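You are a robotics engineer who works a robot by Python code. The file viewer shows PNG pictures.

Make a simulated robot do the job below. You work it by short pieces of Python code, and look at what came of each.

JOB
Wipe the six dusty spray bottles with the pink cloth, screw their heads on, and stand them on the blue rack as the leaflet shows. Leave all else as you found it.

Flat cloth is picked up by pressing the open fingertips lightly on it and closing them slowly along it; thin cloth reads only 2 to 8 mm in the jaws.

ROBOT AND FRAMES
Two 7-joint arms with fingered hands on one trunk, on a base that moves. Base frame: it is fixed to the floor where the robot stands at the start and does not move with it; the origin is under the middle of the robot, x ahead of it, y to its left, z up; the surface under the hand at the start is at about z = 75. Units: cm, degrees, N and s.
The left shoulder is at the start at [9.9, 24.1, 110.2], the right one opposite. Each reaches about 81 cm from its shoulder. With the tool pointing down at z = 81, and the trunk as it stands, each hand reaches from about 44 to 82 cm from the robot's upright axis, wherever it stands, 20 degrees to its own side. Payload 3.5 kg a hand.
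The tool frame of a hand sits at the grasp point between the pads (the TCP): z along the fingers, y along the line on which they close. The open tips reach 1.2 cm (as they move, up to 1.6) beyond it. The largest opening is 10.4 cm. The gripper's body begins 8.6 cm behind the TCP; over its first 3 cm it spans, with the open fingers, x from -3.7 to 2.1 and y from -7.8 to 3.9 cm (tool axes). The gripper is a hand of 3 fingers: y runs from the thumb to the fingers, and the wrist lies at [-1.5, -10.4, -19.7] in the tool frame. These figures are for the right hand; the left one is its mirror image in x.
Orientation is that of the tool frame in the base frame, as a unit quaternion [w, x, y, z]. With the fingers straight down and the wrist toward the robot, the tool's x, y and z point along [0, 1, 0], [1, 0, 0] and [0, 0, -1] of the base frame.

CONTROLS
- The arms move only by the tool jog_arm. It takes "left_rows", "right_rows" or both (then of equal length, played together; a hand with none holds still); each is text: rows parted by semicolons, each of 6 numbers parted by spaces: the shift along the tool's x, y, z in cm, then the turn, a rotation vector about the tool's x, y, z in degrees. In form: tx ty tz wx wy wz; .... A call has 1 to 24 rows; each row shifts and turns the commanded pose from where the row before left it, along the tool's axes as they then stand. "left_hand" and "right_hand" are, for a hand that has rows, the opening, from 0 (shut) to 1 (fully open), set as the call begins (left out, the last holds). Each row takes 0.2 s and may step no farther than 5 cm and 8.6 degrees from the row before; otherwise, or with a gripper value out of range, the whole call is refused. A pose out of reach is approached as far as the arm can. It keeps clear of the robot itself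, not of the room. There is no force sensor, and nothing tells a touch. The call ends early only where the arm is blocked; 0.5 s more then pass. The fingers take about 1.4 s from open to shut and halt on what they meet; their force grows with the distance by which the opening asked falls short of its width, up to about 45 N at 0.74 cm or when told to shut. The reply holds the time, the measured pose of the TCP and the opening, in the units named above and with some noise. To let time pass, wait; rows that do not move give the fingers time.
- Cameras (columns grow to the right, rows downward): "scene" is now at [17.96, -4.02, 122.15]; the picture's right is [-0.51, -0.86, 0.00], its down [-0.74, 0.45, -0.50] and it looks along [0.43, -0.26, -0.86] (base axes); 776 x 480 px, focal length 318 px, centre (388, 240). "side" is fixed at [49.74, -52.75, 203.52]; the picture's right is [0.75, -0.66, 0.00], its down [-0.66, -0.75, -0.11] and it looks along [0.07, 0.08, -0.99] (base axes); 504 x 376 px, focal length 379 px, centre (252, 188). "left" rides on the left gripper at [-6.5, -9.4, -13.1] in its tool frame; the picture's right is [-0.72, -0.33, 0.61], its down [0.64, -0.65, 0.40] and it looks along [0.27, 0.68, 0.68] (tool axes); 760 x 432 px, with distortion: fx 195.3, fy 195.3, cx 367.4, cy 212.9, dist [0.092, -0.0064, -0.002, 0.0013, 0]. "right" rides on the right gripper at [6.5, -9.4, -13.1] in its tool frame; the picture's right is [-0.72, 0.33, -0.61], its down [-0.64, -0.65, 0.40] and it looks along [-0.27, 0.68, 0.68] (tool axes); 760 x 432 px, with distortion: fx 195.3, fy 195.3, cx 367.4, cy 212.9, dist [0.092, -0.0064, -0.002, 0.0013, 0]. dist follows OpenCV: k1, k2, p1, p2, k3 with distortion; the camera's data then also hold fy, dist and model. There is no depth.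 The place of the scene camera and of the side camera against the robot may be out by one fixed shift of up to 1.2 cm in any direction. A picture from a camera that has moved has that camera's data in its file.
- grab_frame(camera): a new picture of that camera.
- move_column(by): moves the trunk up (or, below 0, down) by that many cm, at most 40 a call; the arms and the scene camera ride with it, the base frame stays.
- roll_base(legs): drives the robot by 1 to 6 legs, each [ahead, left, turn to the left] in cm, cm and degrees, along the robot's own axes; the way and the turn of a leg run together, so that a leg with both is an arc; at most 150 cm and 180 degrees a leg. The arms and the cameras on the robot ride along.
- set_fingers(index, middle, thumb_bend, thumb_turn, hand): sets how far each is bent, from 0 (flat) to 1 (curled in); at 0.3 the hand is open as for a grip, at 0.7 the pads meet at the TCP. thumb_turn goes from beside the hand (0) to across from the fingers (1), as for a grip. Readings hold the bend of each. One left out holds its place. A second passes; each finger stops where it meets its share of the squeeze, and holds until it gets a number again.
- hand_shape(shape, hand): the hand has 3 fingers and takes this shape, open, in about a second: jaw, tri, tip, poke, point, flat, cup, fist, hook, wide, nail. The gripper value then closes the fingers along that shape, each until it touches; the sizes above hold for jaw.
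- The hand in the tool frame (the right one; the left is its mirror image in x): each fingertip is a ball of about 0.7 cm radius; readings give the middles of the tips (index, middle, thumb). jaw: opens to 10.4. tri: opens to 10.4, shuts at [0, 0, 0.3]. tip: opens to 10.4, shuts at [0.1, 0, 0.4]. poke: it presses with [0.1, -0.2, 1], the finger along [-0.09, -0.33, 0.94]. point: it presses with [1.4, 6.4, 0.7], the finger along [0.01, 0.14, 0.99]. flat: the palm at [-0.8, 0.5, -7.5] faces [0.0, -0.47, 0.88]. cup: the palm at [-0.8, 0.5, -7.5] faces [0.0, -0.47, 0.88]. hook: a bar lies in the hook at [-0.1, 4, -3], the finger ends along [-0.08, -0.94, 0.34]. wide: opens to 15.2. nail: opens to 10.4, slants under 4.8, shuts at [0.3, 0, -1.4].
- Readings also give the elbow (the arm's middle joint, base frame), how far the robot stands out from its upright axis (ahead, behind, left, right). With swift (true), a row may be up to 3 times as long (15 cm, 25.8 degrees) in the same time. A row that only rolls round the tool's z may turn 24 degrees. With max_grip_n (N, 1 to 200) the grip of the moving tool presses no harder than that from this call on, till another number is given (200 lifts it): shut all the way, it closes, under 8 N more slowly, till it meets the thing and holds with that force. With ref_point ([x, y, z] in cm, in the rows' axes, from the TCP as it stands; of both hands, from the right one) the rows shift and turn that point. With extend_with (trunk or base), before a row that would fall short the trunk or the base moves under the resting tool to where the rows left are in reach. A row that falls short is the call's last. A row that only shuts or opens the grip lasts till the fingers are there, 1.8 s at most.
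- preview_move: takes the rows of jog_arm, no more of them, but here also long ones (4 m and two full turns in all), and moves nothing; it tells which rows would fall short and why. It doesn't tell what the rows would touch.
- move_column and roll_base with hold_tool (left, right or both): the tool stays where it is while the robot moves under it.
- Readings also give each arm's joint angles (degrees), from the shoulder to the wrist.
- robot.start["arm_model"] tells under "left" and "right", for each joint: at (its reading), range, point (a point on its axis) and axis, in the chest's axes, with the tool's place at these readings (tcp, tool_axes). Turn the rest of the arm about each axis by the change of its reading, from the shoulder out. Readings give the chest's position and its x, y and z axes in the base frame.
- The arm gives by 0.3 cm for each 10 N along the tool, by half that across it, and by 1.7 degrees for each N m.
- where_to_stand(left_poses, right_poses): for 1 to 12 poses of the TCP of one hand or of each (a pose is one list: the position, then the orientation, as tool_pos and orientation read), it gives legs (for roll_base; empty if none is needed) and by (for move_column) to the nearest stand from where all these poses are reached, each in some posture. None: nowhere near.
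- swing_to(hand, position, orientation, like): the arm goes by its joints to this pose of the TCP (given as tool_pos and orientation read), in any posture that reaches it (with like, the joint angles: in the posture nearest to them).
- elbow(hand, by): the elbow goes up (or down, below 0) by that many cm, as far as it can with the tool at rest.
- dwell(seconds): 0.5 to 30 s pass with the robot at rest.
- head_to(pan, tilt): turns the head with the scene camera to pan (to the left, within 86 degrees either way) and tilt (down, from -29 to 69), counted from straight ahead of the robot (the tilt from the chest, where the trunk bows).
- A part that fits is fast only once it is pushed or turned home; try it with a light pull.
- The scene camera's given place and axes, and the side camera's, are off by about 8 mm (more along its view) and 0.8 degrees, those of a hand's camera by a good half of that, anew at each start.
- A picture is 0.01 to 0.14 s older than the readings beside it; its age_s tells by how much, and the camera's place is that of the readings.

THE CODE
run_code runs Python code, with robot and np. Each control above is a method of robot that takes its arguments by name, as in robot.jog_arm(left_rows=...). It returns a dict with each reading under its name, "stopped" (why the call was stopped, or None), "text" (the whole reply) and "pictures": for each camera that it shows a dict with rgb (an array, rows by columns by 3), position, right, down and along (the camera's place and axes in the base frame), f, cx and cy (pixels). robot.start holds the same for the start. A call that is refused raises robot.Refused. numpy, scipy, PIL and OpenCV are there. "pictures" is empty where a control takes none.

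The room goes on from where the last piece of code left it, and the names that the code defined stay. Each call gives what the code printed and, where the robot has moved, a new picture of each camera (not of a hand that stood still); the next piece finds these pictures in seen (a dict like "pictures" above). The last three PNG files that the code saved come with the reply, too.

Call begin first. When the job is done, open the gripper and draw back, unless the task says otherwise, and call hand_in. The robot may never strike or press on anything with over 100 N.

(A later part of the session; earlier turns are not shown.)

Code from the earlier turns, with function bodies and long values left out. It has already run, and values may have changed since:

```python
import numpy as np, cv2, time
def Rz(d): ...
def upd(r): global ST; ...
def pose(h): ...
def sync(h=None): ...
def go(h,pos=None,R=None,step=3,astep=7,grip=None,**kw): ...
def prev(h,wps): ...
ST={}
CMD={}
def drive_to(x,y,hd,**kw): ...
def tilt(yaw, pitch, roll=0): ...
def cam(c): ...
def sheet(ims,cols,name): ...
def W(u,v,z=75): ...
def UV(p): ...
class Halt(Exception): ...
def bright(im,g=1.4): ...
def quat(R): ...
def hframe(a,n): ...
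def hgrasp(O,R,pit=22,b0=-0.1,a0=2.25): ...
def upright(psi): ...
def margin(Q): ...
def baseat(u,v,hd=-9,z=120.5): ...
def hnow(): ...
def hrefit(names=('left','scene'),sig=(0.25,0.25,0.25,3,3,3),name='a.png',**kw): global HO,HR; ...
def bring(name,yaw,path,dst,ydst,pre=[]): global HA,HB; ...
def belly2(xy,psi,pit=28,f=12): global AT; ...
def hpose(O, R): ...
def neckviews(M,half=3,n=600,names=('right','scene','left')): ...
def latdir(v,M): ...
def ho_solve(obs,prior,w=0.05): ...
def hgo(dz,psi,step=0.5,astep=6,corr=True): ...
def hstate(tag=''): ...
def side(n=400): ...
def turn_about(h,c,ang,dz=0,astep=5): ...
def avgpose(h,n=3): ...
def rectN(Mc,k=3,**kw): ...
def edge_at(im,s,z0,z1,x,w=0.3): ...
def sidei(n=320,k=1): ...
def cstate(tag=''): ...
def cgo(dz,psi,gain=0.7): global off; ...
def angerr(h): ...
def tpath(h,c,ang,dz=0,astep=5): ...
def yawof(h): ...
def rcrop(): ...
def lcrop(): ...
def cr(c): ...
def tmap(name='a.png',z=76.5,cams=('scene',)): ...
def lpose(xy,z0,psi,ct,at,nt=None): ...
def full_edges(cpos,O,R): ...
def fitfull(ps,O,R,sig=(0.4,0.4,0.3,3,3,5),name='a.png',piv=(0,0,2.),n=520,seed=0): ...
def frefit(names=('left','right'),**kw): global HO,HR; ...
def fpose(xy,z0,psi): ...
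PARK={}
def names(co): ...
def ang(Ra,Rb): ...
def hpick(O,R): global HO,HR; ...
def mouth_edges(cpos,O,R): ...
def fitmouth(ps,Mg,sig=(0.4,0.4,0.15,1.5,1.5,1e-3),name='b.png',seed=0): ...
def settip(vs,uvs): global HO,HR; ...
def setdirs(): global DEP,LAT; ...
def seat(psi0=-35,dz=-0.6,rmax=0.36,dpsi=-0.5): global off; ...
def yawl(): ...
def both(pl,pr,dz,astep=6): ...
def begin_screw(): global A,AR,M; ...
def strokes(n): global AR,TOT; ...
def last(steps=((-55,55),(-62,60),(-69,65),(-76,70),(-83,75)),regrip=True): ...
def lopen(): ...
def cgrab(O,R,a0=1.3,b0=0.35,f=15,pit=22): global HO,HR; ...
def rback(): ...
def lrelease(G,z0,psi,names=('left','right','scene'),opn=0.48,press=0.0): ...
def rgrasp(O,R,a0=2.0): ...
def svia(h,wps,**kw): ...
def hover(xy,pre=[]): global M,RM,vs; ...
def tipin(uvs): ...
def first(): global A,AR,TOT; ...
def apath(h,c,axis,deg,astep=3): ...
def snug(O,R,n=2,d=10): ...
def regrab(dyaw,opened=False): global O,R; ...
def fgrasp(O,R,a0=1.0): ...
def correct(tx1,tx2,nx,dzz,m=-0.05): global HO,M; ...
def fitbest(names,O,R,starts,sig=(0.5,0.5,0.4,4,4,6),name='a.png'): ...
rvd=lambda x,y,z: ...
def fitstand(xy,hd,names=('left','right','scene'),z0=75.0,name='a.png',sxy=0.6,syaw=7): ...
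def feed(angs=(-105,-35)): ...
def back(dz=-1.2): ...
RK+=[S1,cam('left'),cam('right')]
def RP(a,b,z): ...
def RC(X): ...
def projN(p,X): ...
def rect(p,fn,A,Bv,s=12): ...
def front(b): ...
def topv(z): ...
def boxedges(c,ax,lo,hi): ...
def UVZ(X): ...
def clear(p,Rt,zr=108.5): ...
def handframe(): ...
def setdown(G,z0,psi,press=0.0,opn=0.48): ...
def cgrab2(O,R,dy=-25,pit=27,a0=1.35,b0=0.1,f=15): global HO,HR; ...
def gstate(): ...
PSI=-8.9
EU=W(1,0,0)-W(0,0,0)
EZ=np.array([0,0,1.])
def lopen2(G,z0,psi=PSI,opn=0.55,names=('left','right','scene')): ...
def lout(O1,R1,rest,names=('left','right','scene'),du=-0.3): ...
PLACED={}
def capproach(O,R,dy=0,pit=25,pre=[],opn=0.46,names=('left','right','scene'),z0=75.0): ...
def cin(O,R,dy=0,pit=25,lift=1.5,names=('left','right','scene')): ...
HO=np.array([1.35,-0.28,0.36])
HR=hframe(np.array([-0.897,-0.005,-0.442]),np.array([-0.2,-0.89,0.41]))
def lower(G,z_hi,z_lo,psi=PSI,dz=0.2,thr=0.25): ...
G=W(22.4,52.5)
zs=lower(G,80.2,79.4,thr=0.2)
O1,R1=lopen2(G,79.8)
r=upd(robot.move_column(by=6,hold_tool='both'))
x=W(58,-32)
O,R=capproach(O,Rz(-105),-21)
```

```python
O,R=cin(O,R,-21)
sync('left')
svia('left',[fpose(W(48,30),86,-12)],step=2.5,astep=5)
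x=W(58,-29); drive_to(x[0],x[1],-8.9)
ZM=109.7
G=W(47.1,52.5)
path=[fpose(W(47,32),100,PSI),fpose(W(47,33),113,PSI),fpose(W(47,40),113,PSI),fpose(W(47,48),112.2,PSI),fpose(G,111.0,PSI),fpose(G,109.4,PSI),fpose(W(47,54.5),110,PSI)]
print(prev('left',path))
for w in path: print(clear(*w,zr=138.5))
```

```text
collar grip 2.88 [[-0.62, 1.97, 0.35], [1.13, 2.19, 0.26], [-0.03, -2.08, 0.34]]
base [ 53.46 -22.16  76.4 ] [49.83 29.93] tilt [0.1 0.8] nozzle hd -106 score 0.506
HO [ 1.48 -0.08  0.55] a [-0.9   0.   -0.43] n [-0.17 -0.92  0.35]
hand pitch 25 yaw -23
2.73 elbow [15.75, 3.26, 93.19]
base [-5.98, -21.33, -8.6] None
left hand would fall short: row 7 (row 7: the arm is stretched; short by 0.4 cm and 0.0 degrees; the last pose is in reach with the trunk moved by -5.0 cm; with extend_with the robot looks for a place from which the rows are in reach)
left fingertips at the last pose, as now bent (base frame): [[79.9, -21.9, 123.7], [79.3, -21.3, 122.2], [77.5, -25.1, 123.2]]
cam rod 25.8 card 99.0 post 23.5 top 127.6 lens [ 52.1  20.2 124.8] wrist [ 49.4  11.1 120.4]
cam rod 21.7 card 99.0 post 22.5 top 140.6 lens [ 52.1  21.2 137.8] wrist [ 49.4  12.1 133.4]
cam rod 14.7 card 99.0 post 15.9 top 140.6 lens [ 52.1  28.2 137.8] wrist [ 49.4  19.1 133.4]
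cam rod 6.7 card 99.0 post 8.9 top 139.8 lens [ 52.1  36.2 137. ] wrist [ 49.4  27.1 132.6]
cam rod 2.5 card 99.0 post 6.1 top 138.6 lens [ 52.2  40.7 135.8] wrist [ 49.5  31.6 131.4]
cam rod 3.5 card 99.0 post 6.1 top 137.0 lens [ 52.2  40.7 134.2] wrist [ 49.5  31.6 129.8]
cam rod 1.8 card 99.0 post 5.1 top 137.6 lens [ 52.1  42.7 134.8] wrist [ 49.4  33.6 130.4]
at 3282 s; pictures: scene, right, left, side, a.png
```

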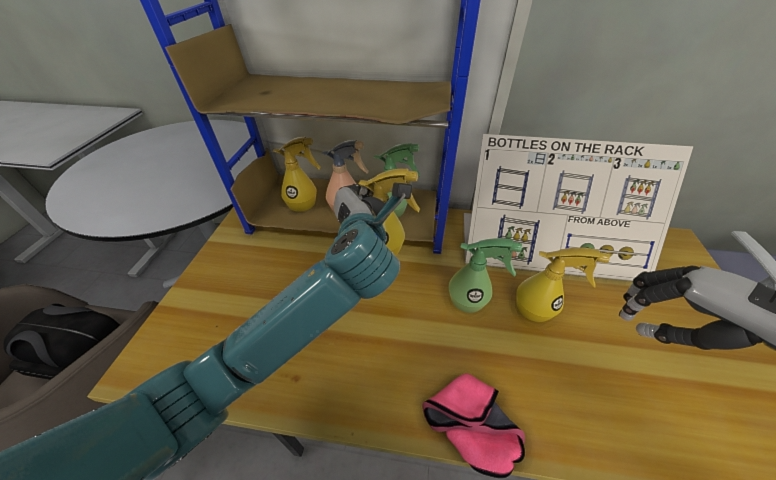

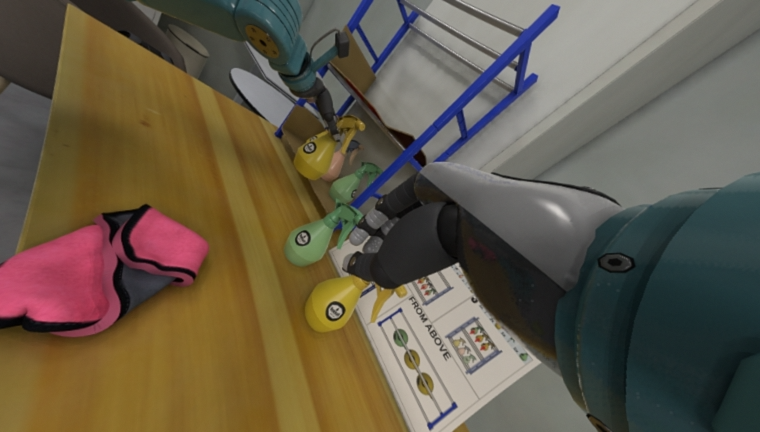

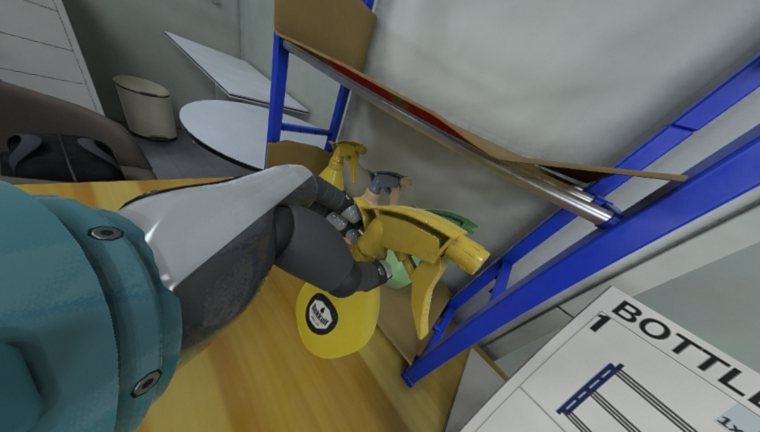

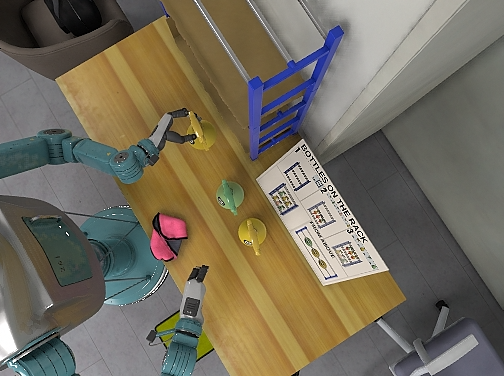

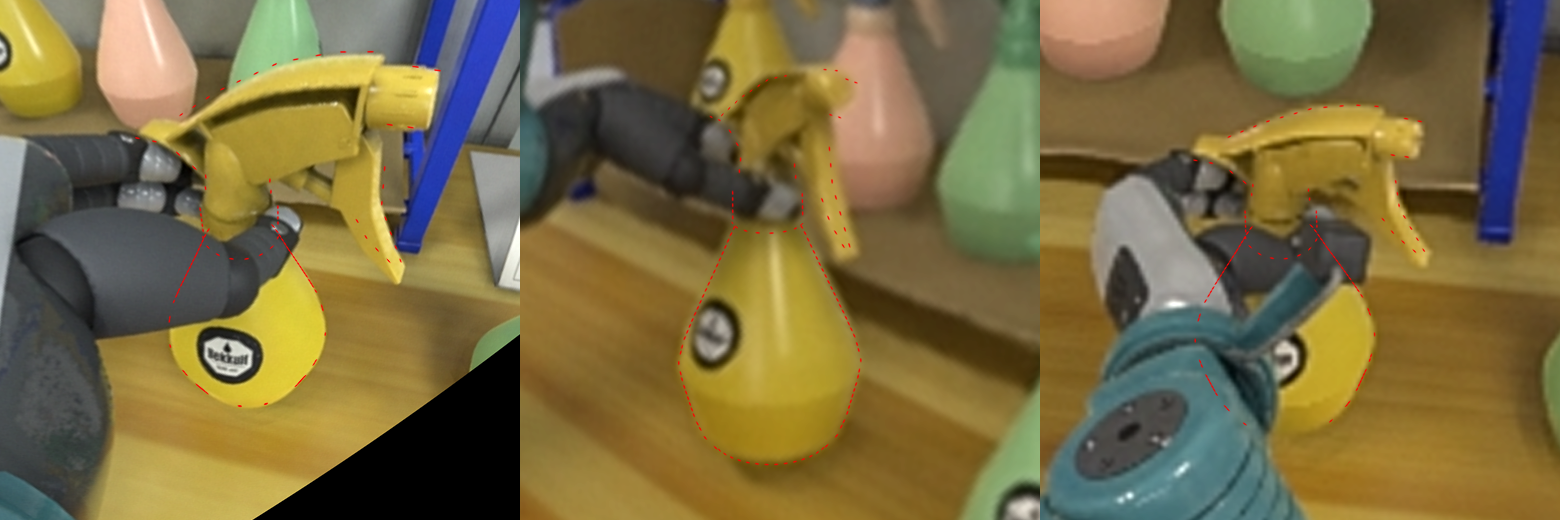

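```python
svia('left',[fpose(W(42,32),98,PSI),fpose(W(42,34),113,PSI)],step=2.8,astep=5)
x=W(63,-29); drive_to(x[0],x[1],-8.9)
print(ST['left_joint angles'],ST['left_elbow'],ST['left_finger_gap'])
print(prev('right',[(W(86,20,120),tilt(35,25))]),ST['right_joint angles'])
svia('right',[(W(86,20,120),tilt(35,25))],step=3.5)
r=upd(robot.head_to(pan=12,tilt=25))
O,R=frefit(('left','right','scene'),sig=(0.3,0.3,0.3,2,2,4),name='b.png'); gstate()
V3=[cam(c) for c in ('left','right','scene')]
def frontv(v): return lambda u,z: W(0,v,0)+u*EU+z*EZ
sheet([rect(p,frontv(44.5),(6,66),(104,144),10) for p in V3+[RK[9],RK[11],RK[10]]],3,'a.png')
sheet([rect(p,topv(109.7),(4,68),(36,64),15) for p in V3+[RK[9]]],2,'c.png')
```

```text
base [-6.36, -26.44, -9.2] None
[74.3, 10.2, -29.6, 107.5, -6.3, -107.7, 108.1] [32.56, -4.01, 110.5] 2.71
every row is in reach
right fingertips at the last pose, as now bent (base frame): [[38.6, -55.0, 120.1], [39.5, -56.4, 120.1], [37.1, -56.8, 119.2]] [139.4, 98.9, -142.8, 134.1, 89.7, -24.8, -13.4]
base [ 58.09 -20.44 113.24] [47.41 34.24] tilt [-1.4  0.6] nozzle hd -102 score 0.617
HO [ 1.34 -0.22  0.51] a [-0.89  0.   -0.45] n [-0.15 -0.94  0.3 ]
hand pitch 27 yaw -20
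at 3290 s; pictures: scene, right, left, side, b.png, a.png, c.png
```

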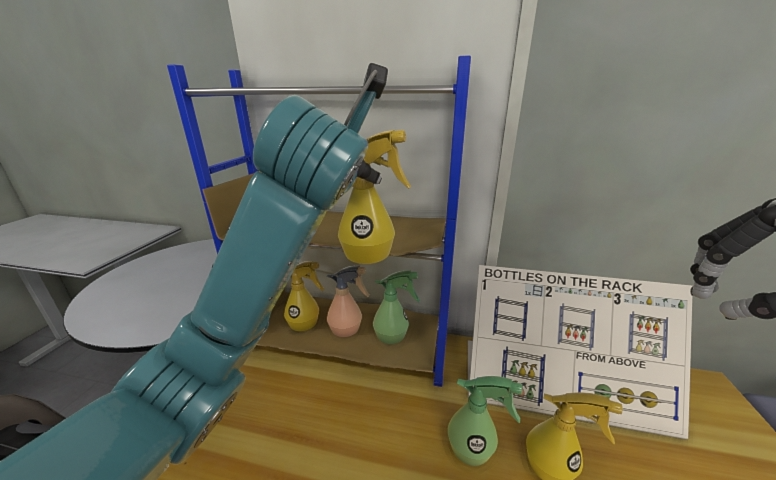

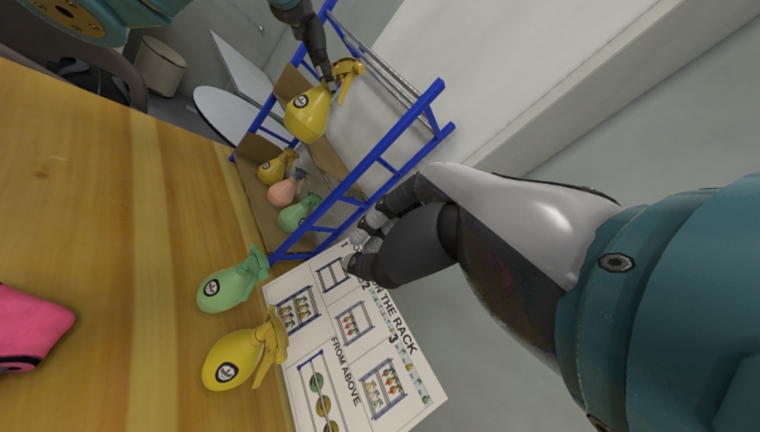

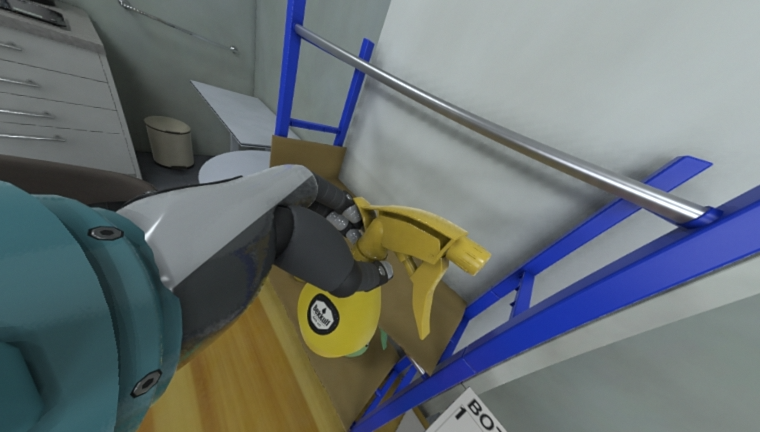

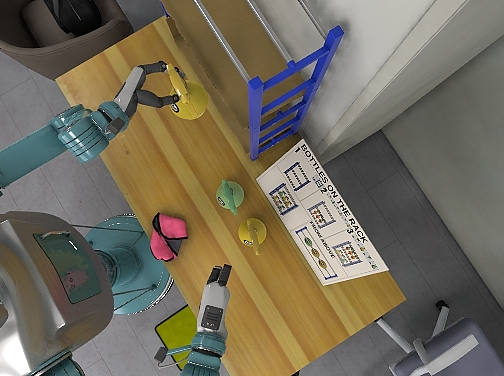

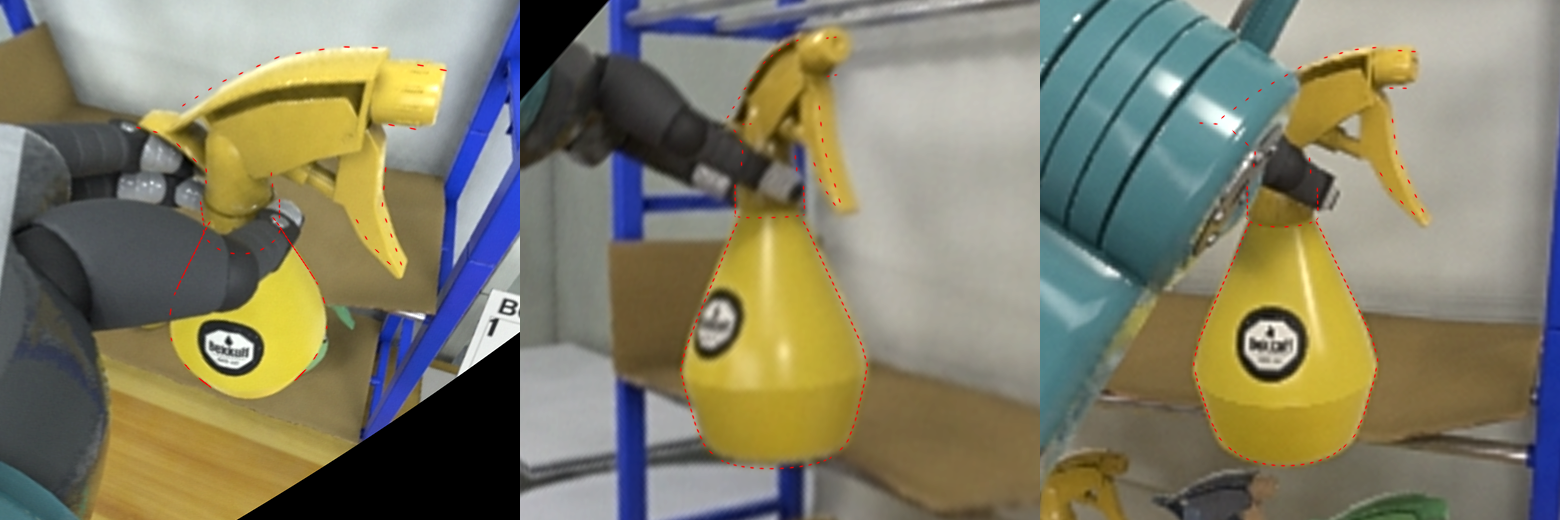

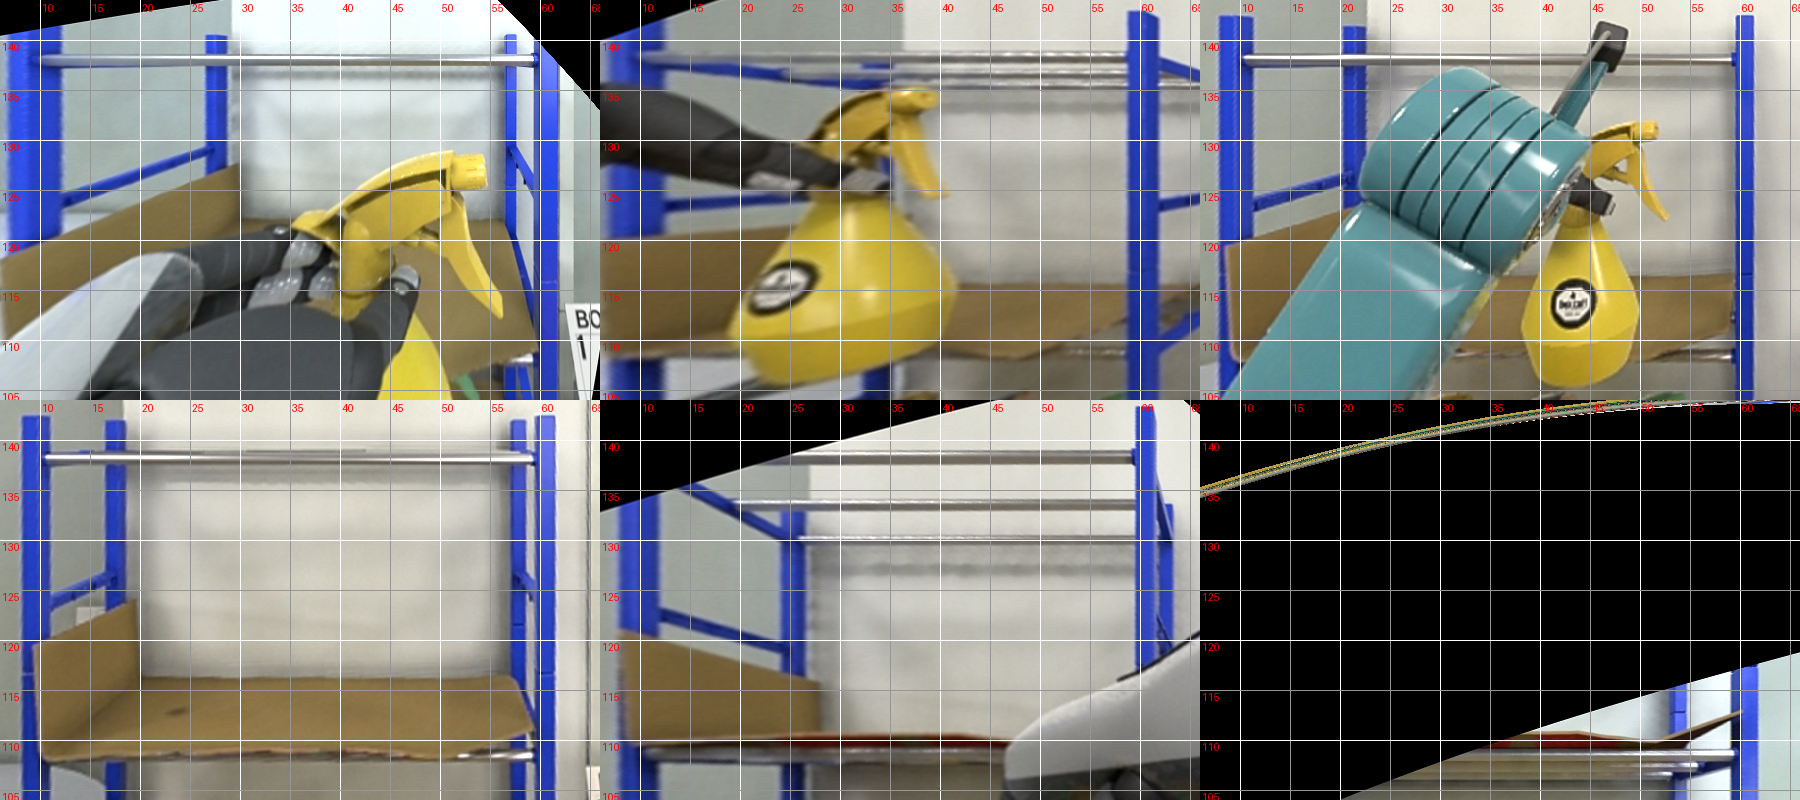

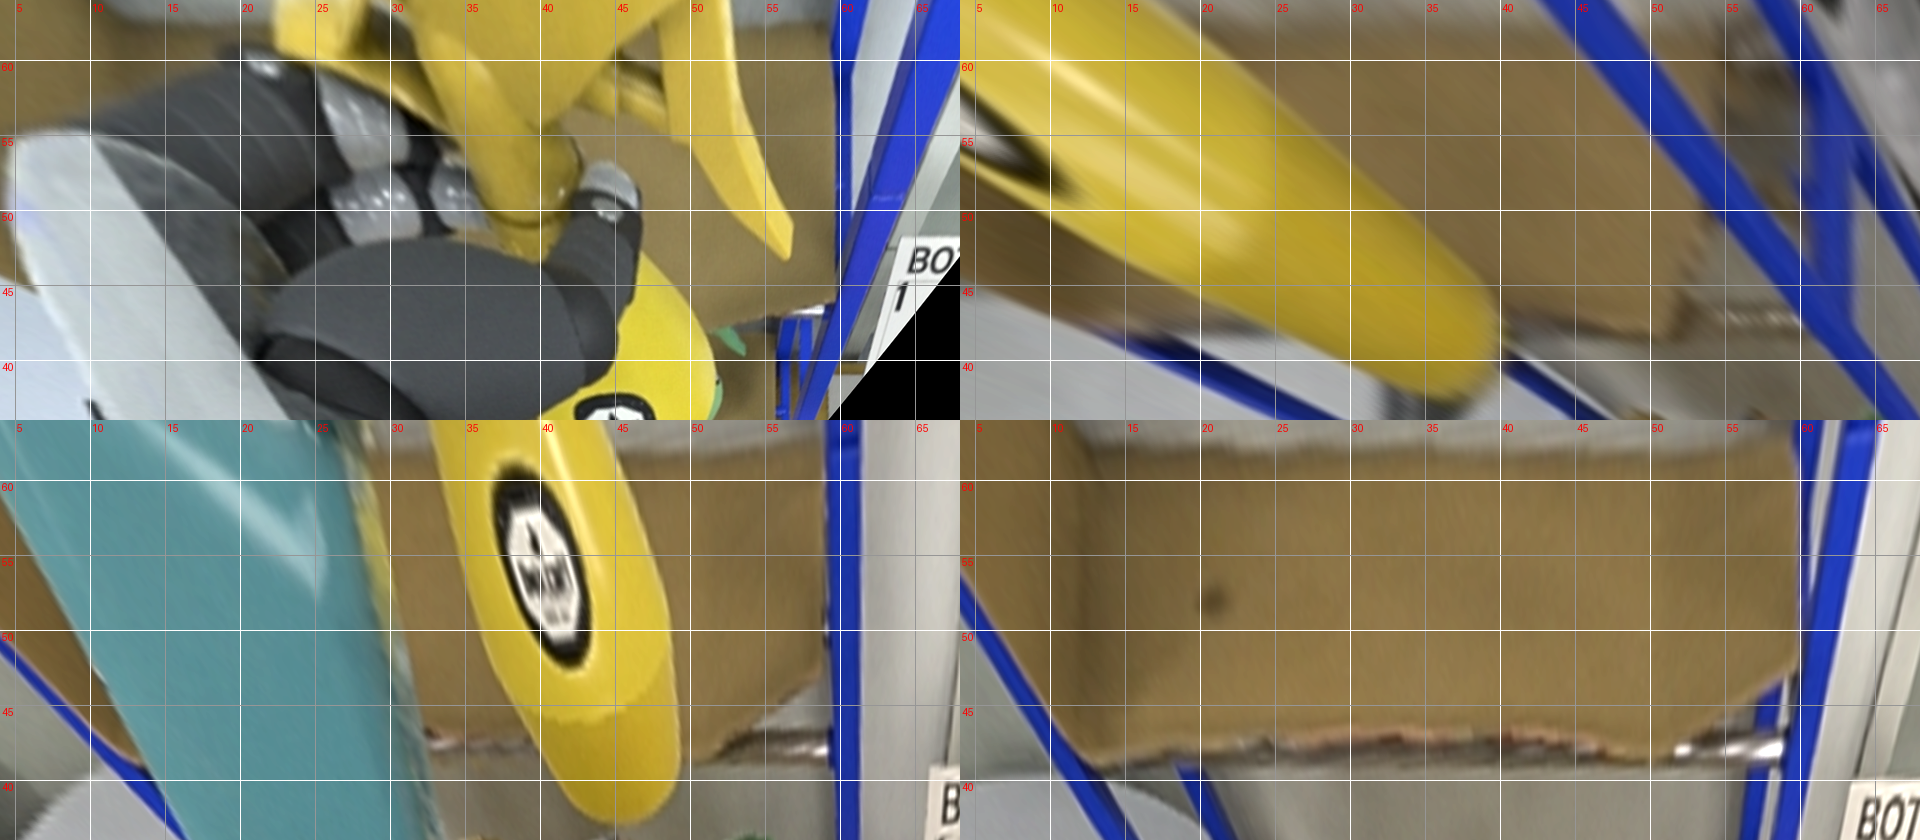

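```python
HO=(HO+np.array([1.48,-0.08,0.55]))/2; HR=hframe(HR[:,2]+np.array([-0.9,0,-0.43]),HR[:,0]+np.array([-0.17,-0.92,0.35])); gstate()
G=W(47.1,52.5)
path=[fpose(W(47,40),112.5,PSI),fpose(W(47,48),111.8,PSI),fpose(G,110.6,PSI)]
for w in path: print(clear(*w,zr=138.2))
sync('left'); svia('left',path,step=1.5,astep=4)
print(ST['left_joint angles'],ST['left_elbow'],ST['left_finger_gap'],pose('left')[0]-CMD['left'][0],clear(*pose('left'),zr=138.2))
O,R=fitfull([cam(c) for c in ('left','right','scene')],*hnow(),sig=(0.3,0.3,0.3,2,2,4))
zs=lower(G,110.2,109.2,thr=0.25); print(zs)
```

```text
hand pitch 26 yaw -21
cam rod 14.3 card 99.0 post 15.4 top 140.2 lens [ 52.4  28.5 137.4] wrist [ 49.9  19.3 133.1]
cam rod 6.3 card 99.0 post 8.5 top 139.5 lens [ 52.4  36.5 136.7] wrist [ 49.9  27.3 132.4]
cam rod 2.2 card 99.0 post 5.6 top 138.3 lens [ 52.5  41.  135.5] wrist [ 50.   31.8 131.2]
[92.2, -1.2, -29.6, 42.9, -9.0, -65.8, 113.1] [33.33, -10.29, 119.31] 2.7 [ 0.06 -0.31  0.31] cam rod 2.0 card 99.0 post 5.5 top 138.7 lens [ 52.7  41.  135.8] wrist [ 50.1  31.9 131.5]
base [ 76.3  -23.17 111.04] [47.29 52.65] tilt [0.1 0.7] nozzle hd -102 score 0.570
z 110.20 [-0.03  0.25 -0.28] 2.7 img diff 0.0
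z 110.00 [-0.1   0.2  -0.38] 2.7 img diff 6.7
z 109.80 [-0.1   0.17 -0.22] 2.7 img diff 8.4
z 109.60 [ 0.08  0.16 -0.39] 2.7 img diff 2.3
z 109.40 [-0.02  0.32  0.06] 2.7 img diff 3.2
z 109.20 [-0.02  0.23  0.02] 2.68 img diff 9.7
109.22370090826843
at 3297 s; pictures: scene, left, side, a.png, b.png
```

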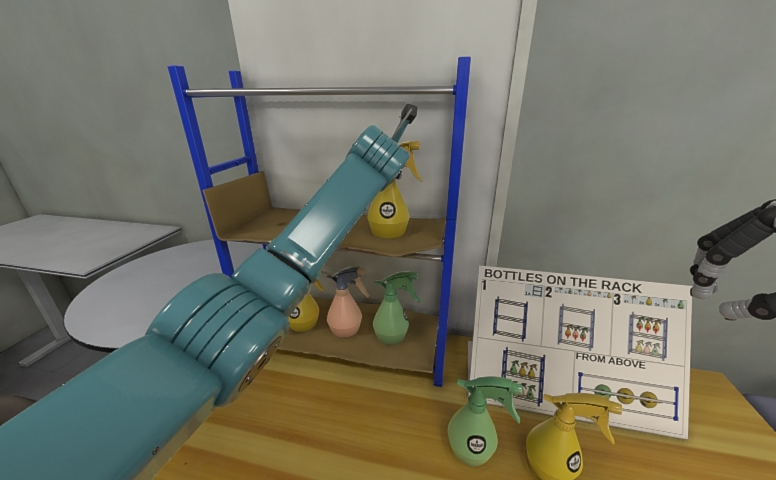

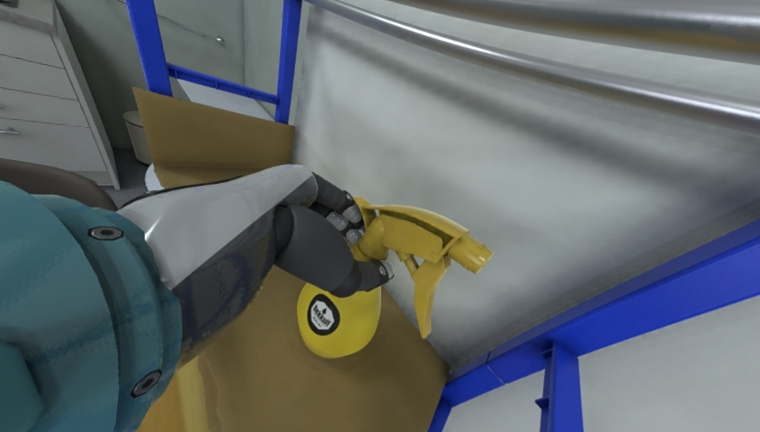

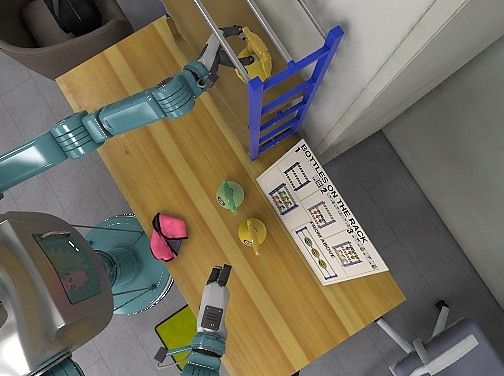

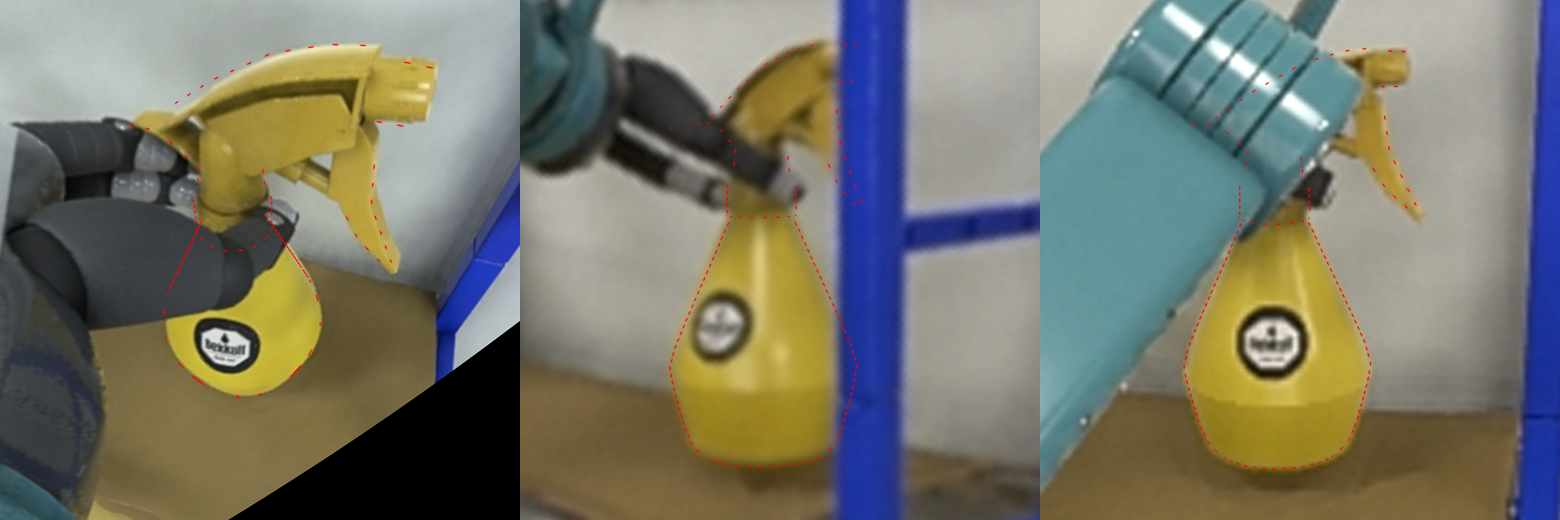

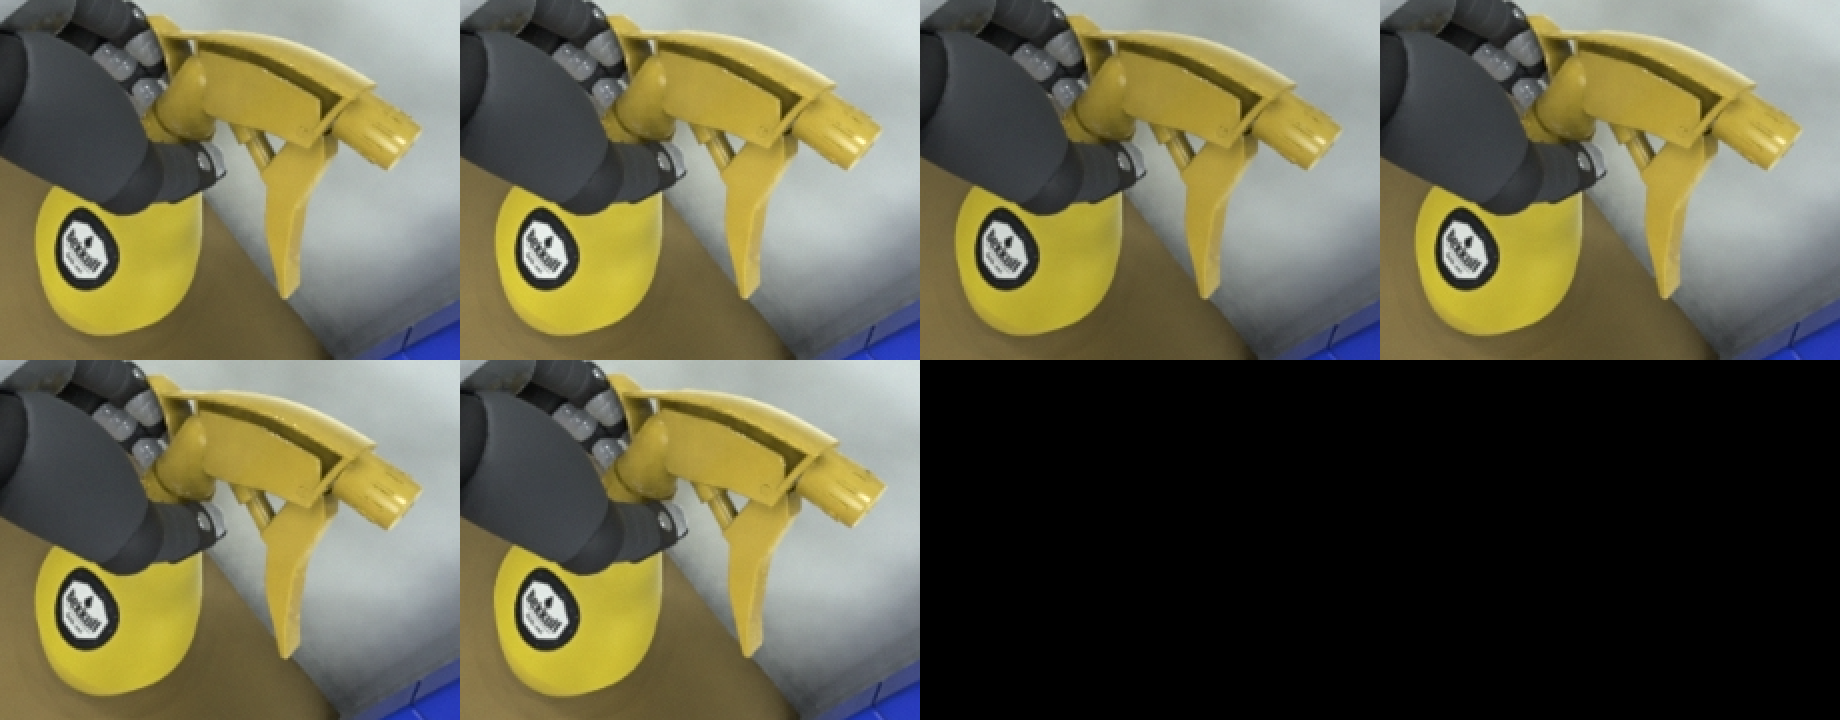

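```python
ims=[]
for z in (109.0,108.8):
    go('left',*fpose(G,z,PSI),step=0.25); e=pose('left')[0]-CMD['left'][0]; print(z,e,ST['left_finger_gap'])
    ims.append(bright(cam('left')['rgb'][190:370,280:510],1.3).repeat(2,0).repeat(2,1))
    if e[2]>0.3: break
sheet(ims,2,'b.png')
O,R=fitfull([cam(c) for c in ('left','right','scene')],*hnow(),sig=(0.3,0.3,0.3,2,2,4))
```

```text
109.0 [0.02 0.16 0.19] 2.68
108.8 [0.05 0.13 0.35] 2.69
base [ 76.1  -22.64 109.45] [46.8  52.37] tilt [ 0.7 -0.6] nozzle hd -103 score 0.568
at 3298 s; pictures: scene, side, b.png, a.png
```

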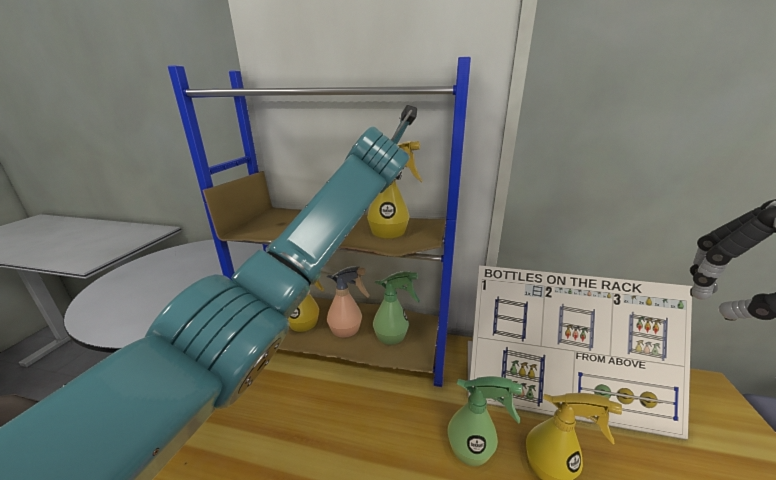

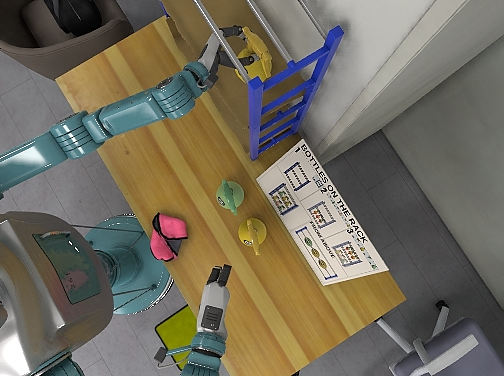

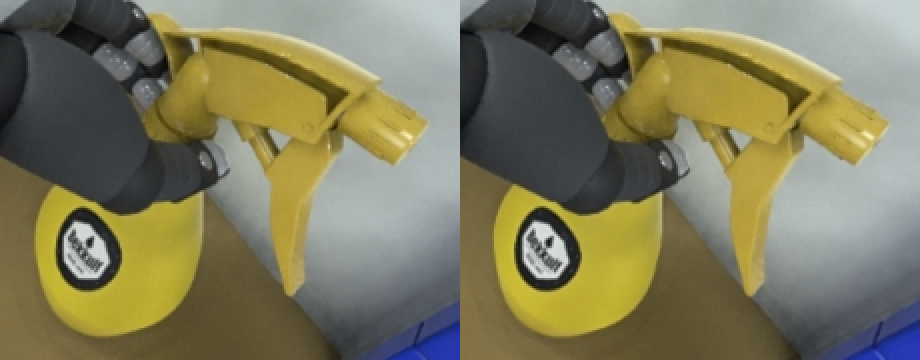

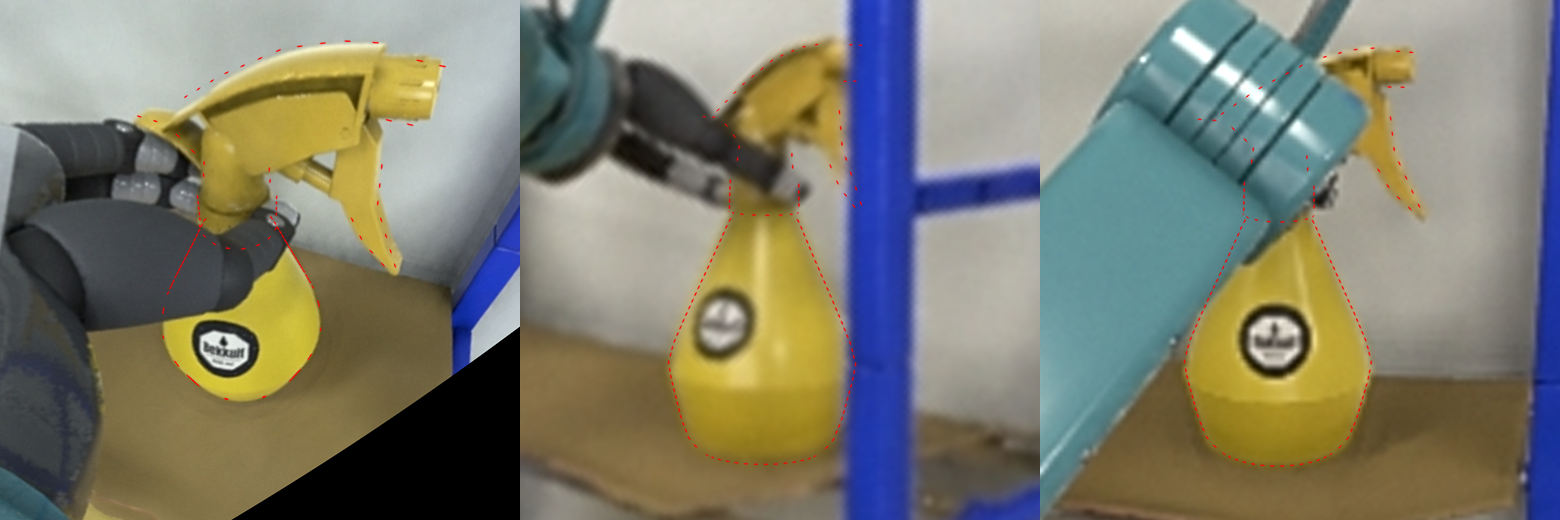

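```python
O1,R1=lopen2(G,109.2)
```

```text
base [ 76.07 -22.69 109.34] [46.86 52.35] tilt [ 0.6 -0.1] nozzle hd -100 score 0.568
tips [[-3.1  1.9  1.3]
 [-3.5  1.3 -0.3]
 [ 3.5 -0.9  0.7]]
at 3300 s; pictures: scene, left, side, b.png
```

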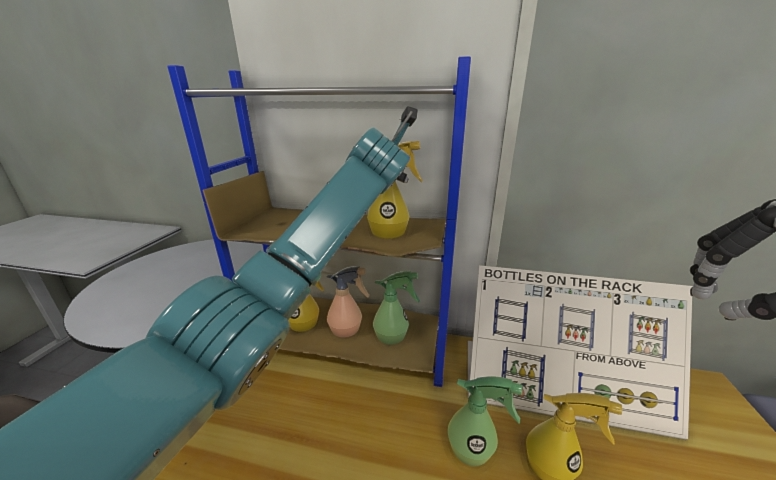

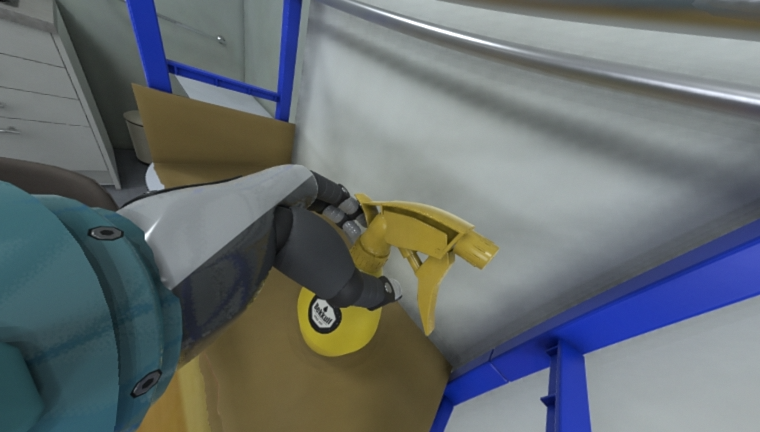

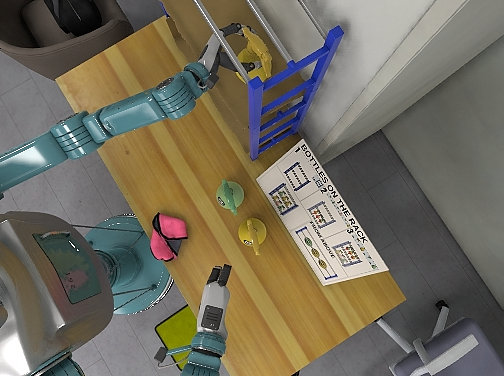

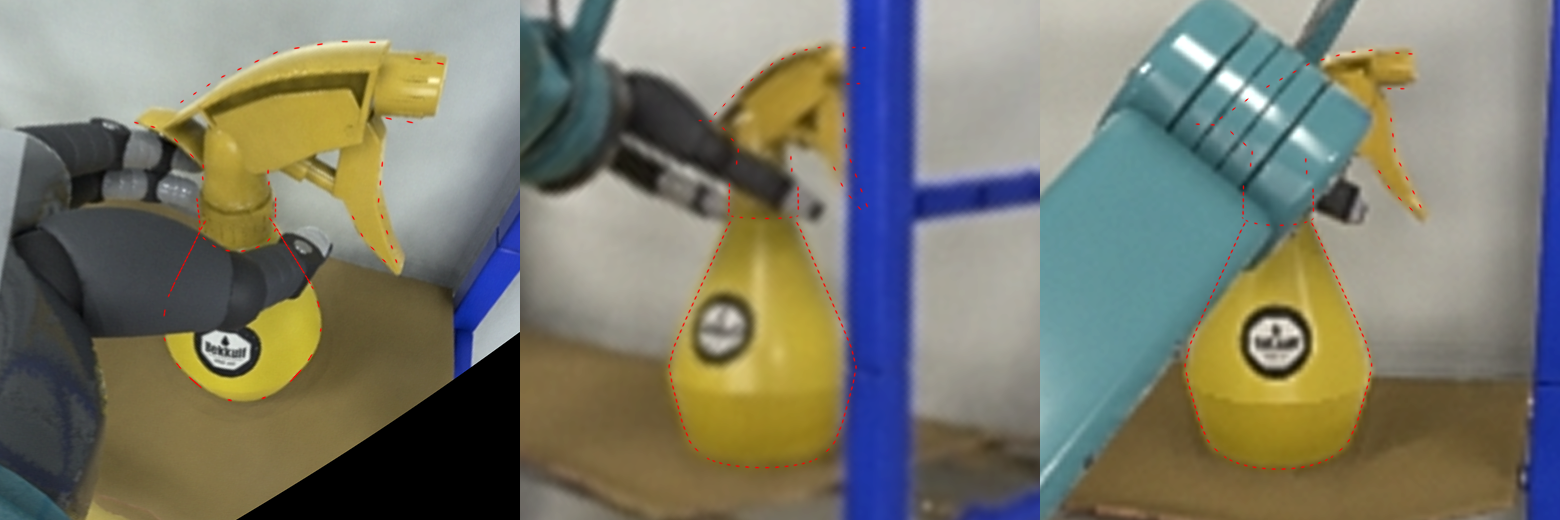

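```python
PLACED['Y1']=lout(O1,R1,[(0,-4,1),(0,-14,1)])
svia('left',[(W(48,28,112),CMD['left'][1]),(W(50,21,100),CMD['left'][1])],step=3)
svia('right',[(W(90,14,104),tilt(35,25))],step=3.5)
r=upd(robot.head_to(pan=4,tilt=42))
x=W(66,-31); drive_to(x[0],x[1],-28)
print(UV(pose('left')[0]),UV(pose('right')[0]),ST['left_joint angles'],ST['left_elbow'])
O,R=PARK['Y3']
O,R=fitstand(O[:2],-112,names=('scene','left','right'),name='b.png')
pg,Rg=hgrasp(O,R,25,0.1,1.35); fw=R[:,1]
print(prev('left',[(pg-12*fw+[0,0,8],Rg),(pg-10*fw+[0,0,2],Rg),(pg-6*fw,Rg),(pg,Rg),(pg-6*fw+[0,0,5],Rg)]))
```

```text
base [ 76.04 -22.64 109.37] [46.81 52.32] tilt [ 1.1 -0.2] nozzle hd -99 score 0.606
base [ 75.95 -22.69 109.35] [46.88 52.23] tilt [ 1.1 -0.3] nozzle hd -102 score 0.639
base [-9.49, -28.66, -27.4] None
[69.3  20.31] [105.12   0.47] [30.9, 21.7, -52.2, 132.8, -34.8, -102.3, 131.2] [23.31, -8.37, 93.4]
base [ 48.82 -53.9   75.  ] [81.9  30.26] tilt [-0.1 -0.1] nozzle hd -113 score 0.656
base [ 48.82 -53.89  75.02] [81.89 30.26] tilt [-0.2 -0.2] nozzle hd -113 score 0.658
every row is in reach
left fingertips at the last pose, as now bent (base frame): [[45.3, -48.5, 93.5], [44.6, -48.3, 91.9], [42.1, -55.0, 93.0]]
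at 3314 s; pictures: scene, right, left, side, a.png, b.png
```

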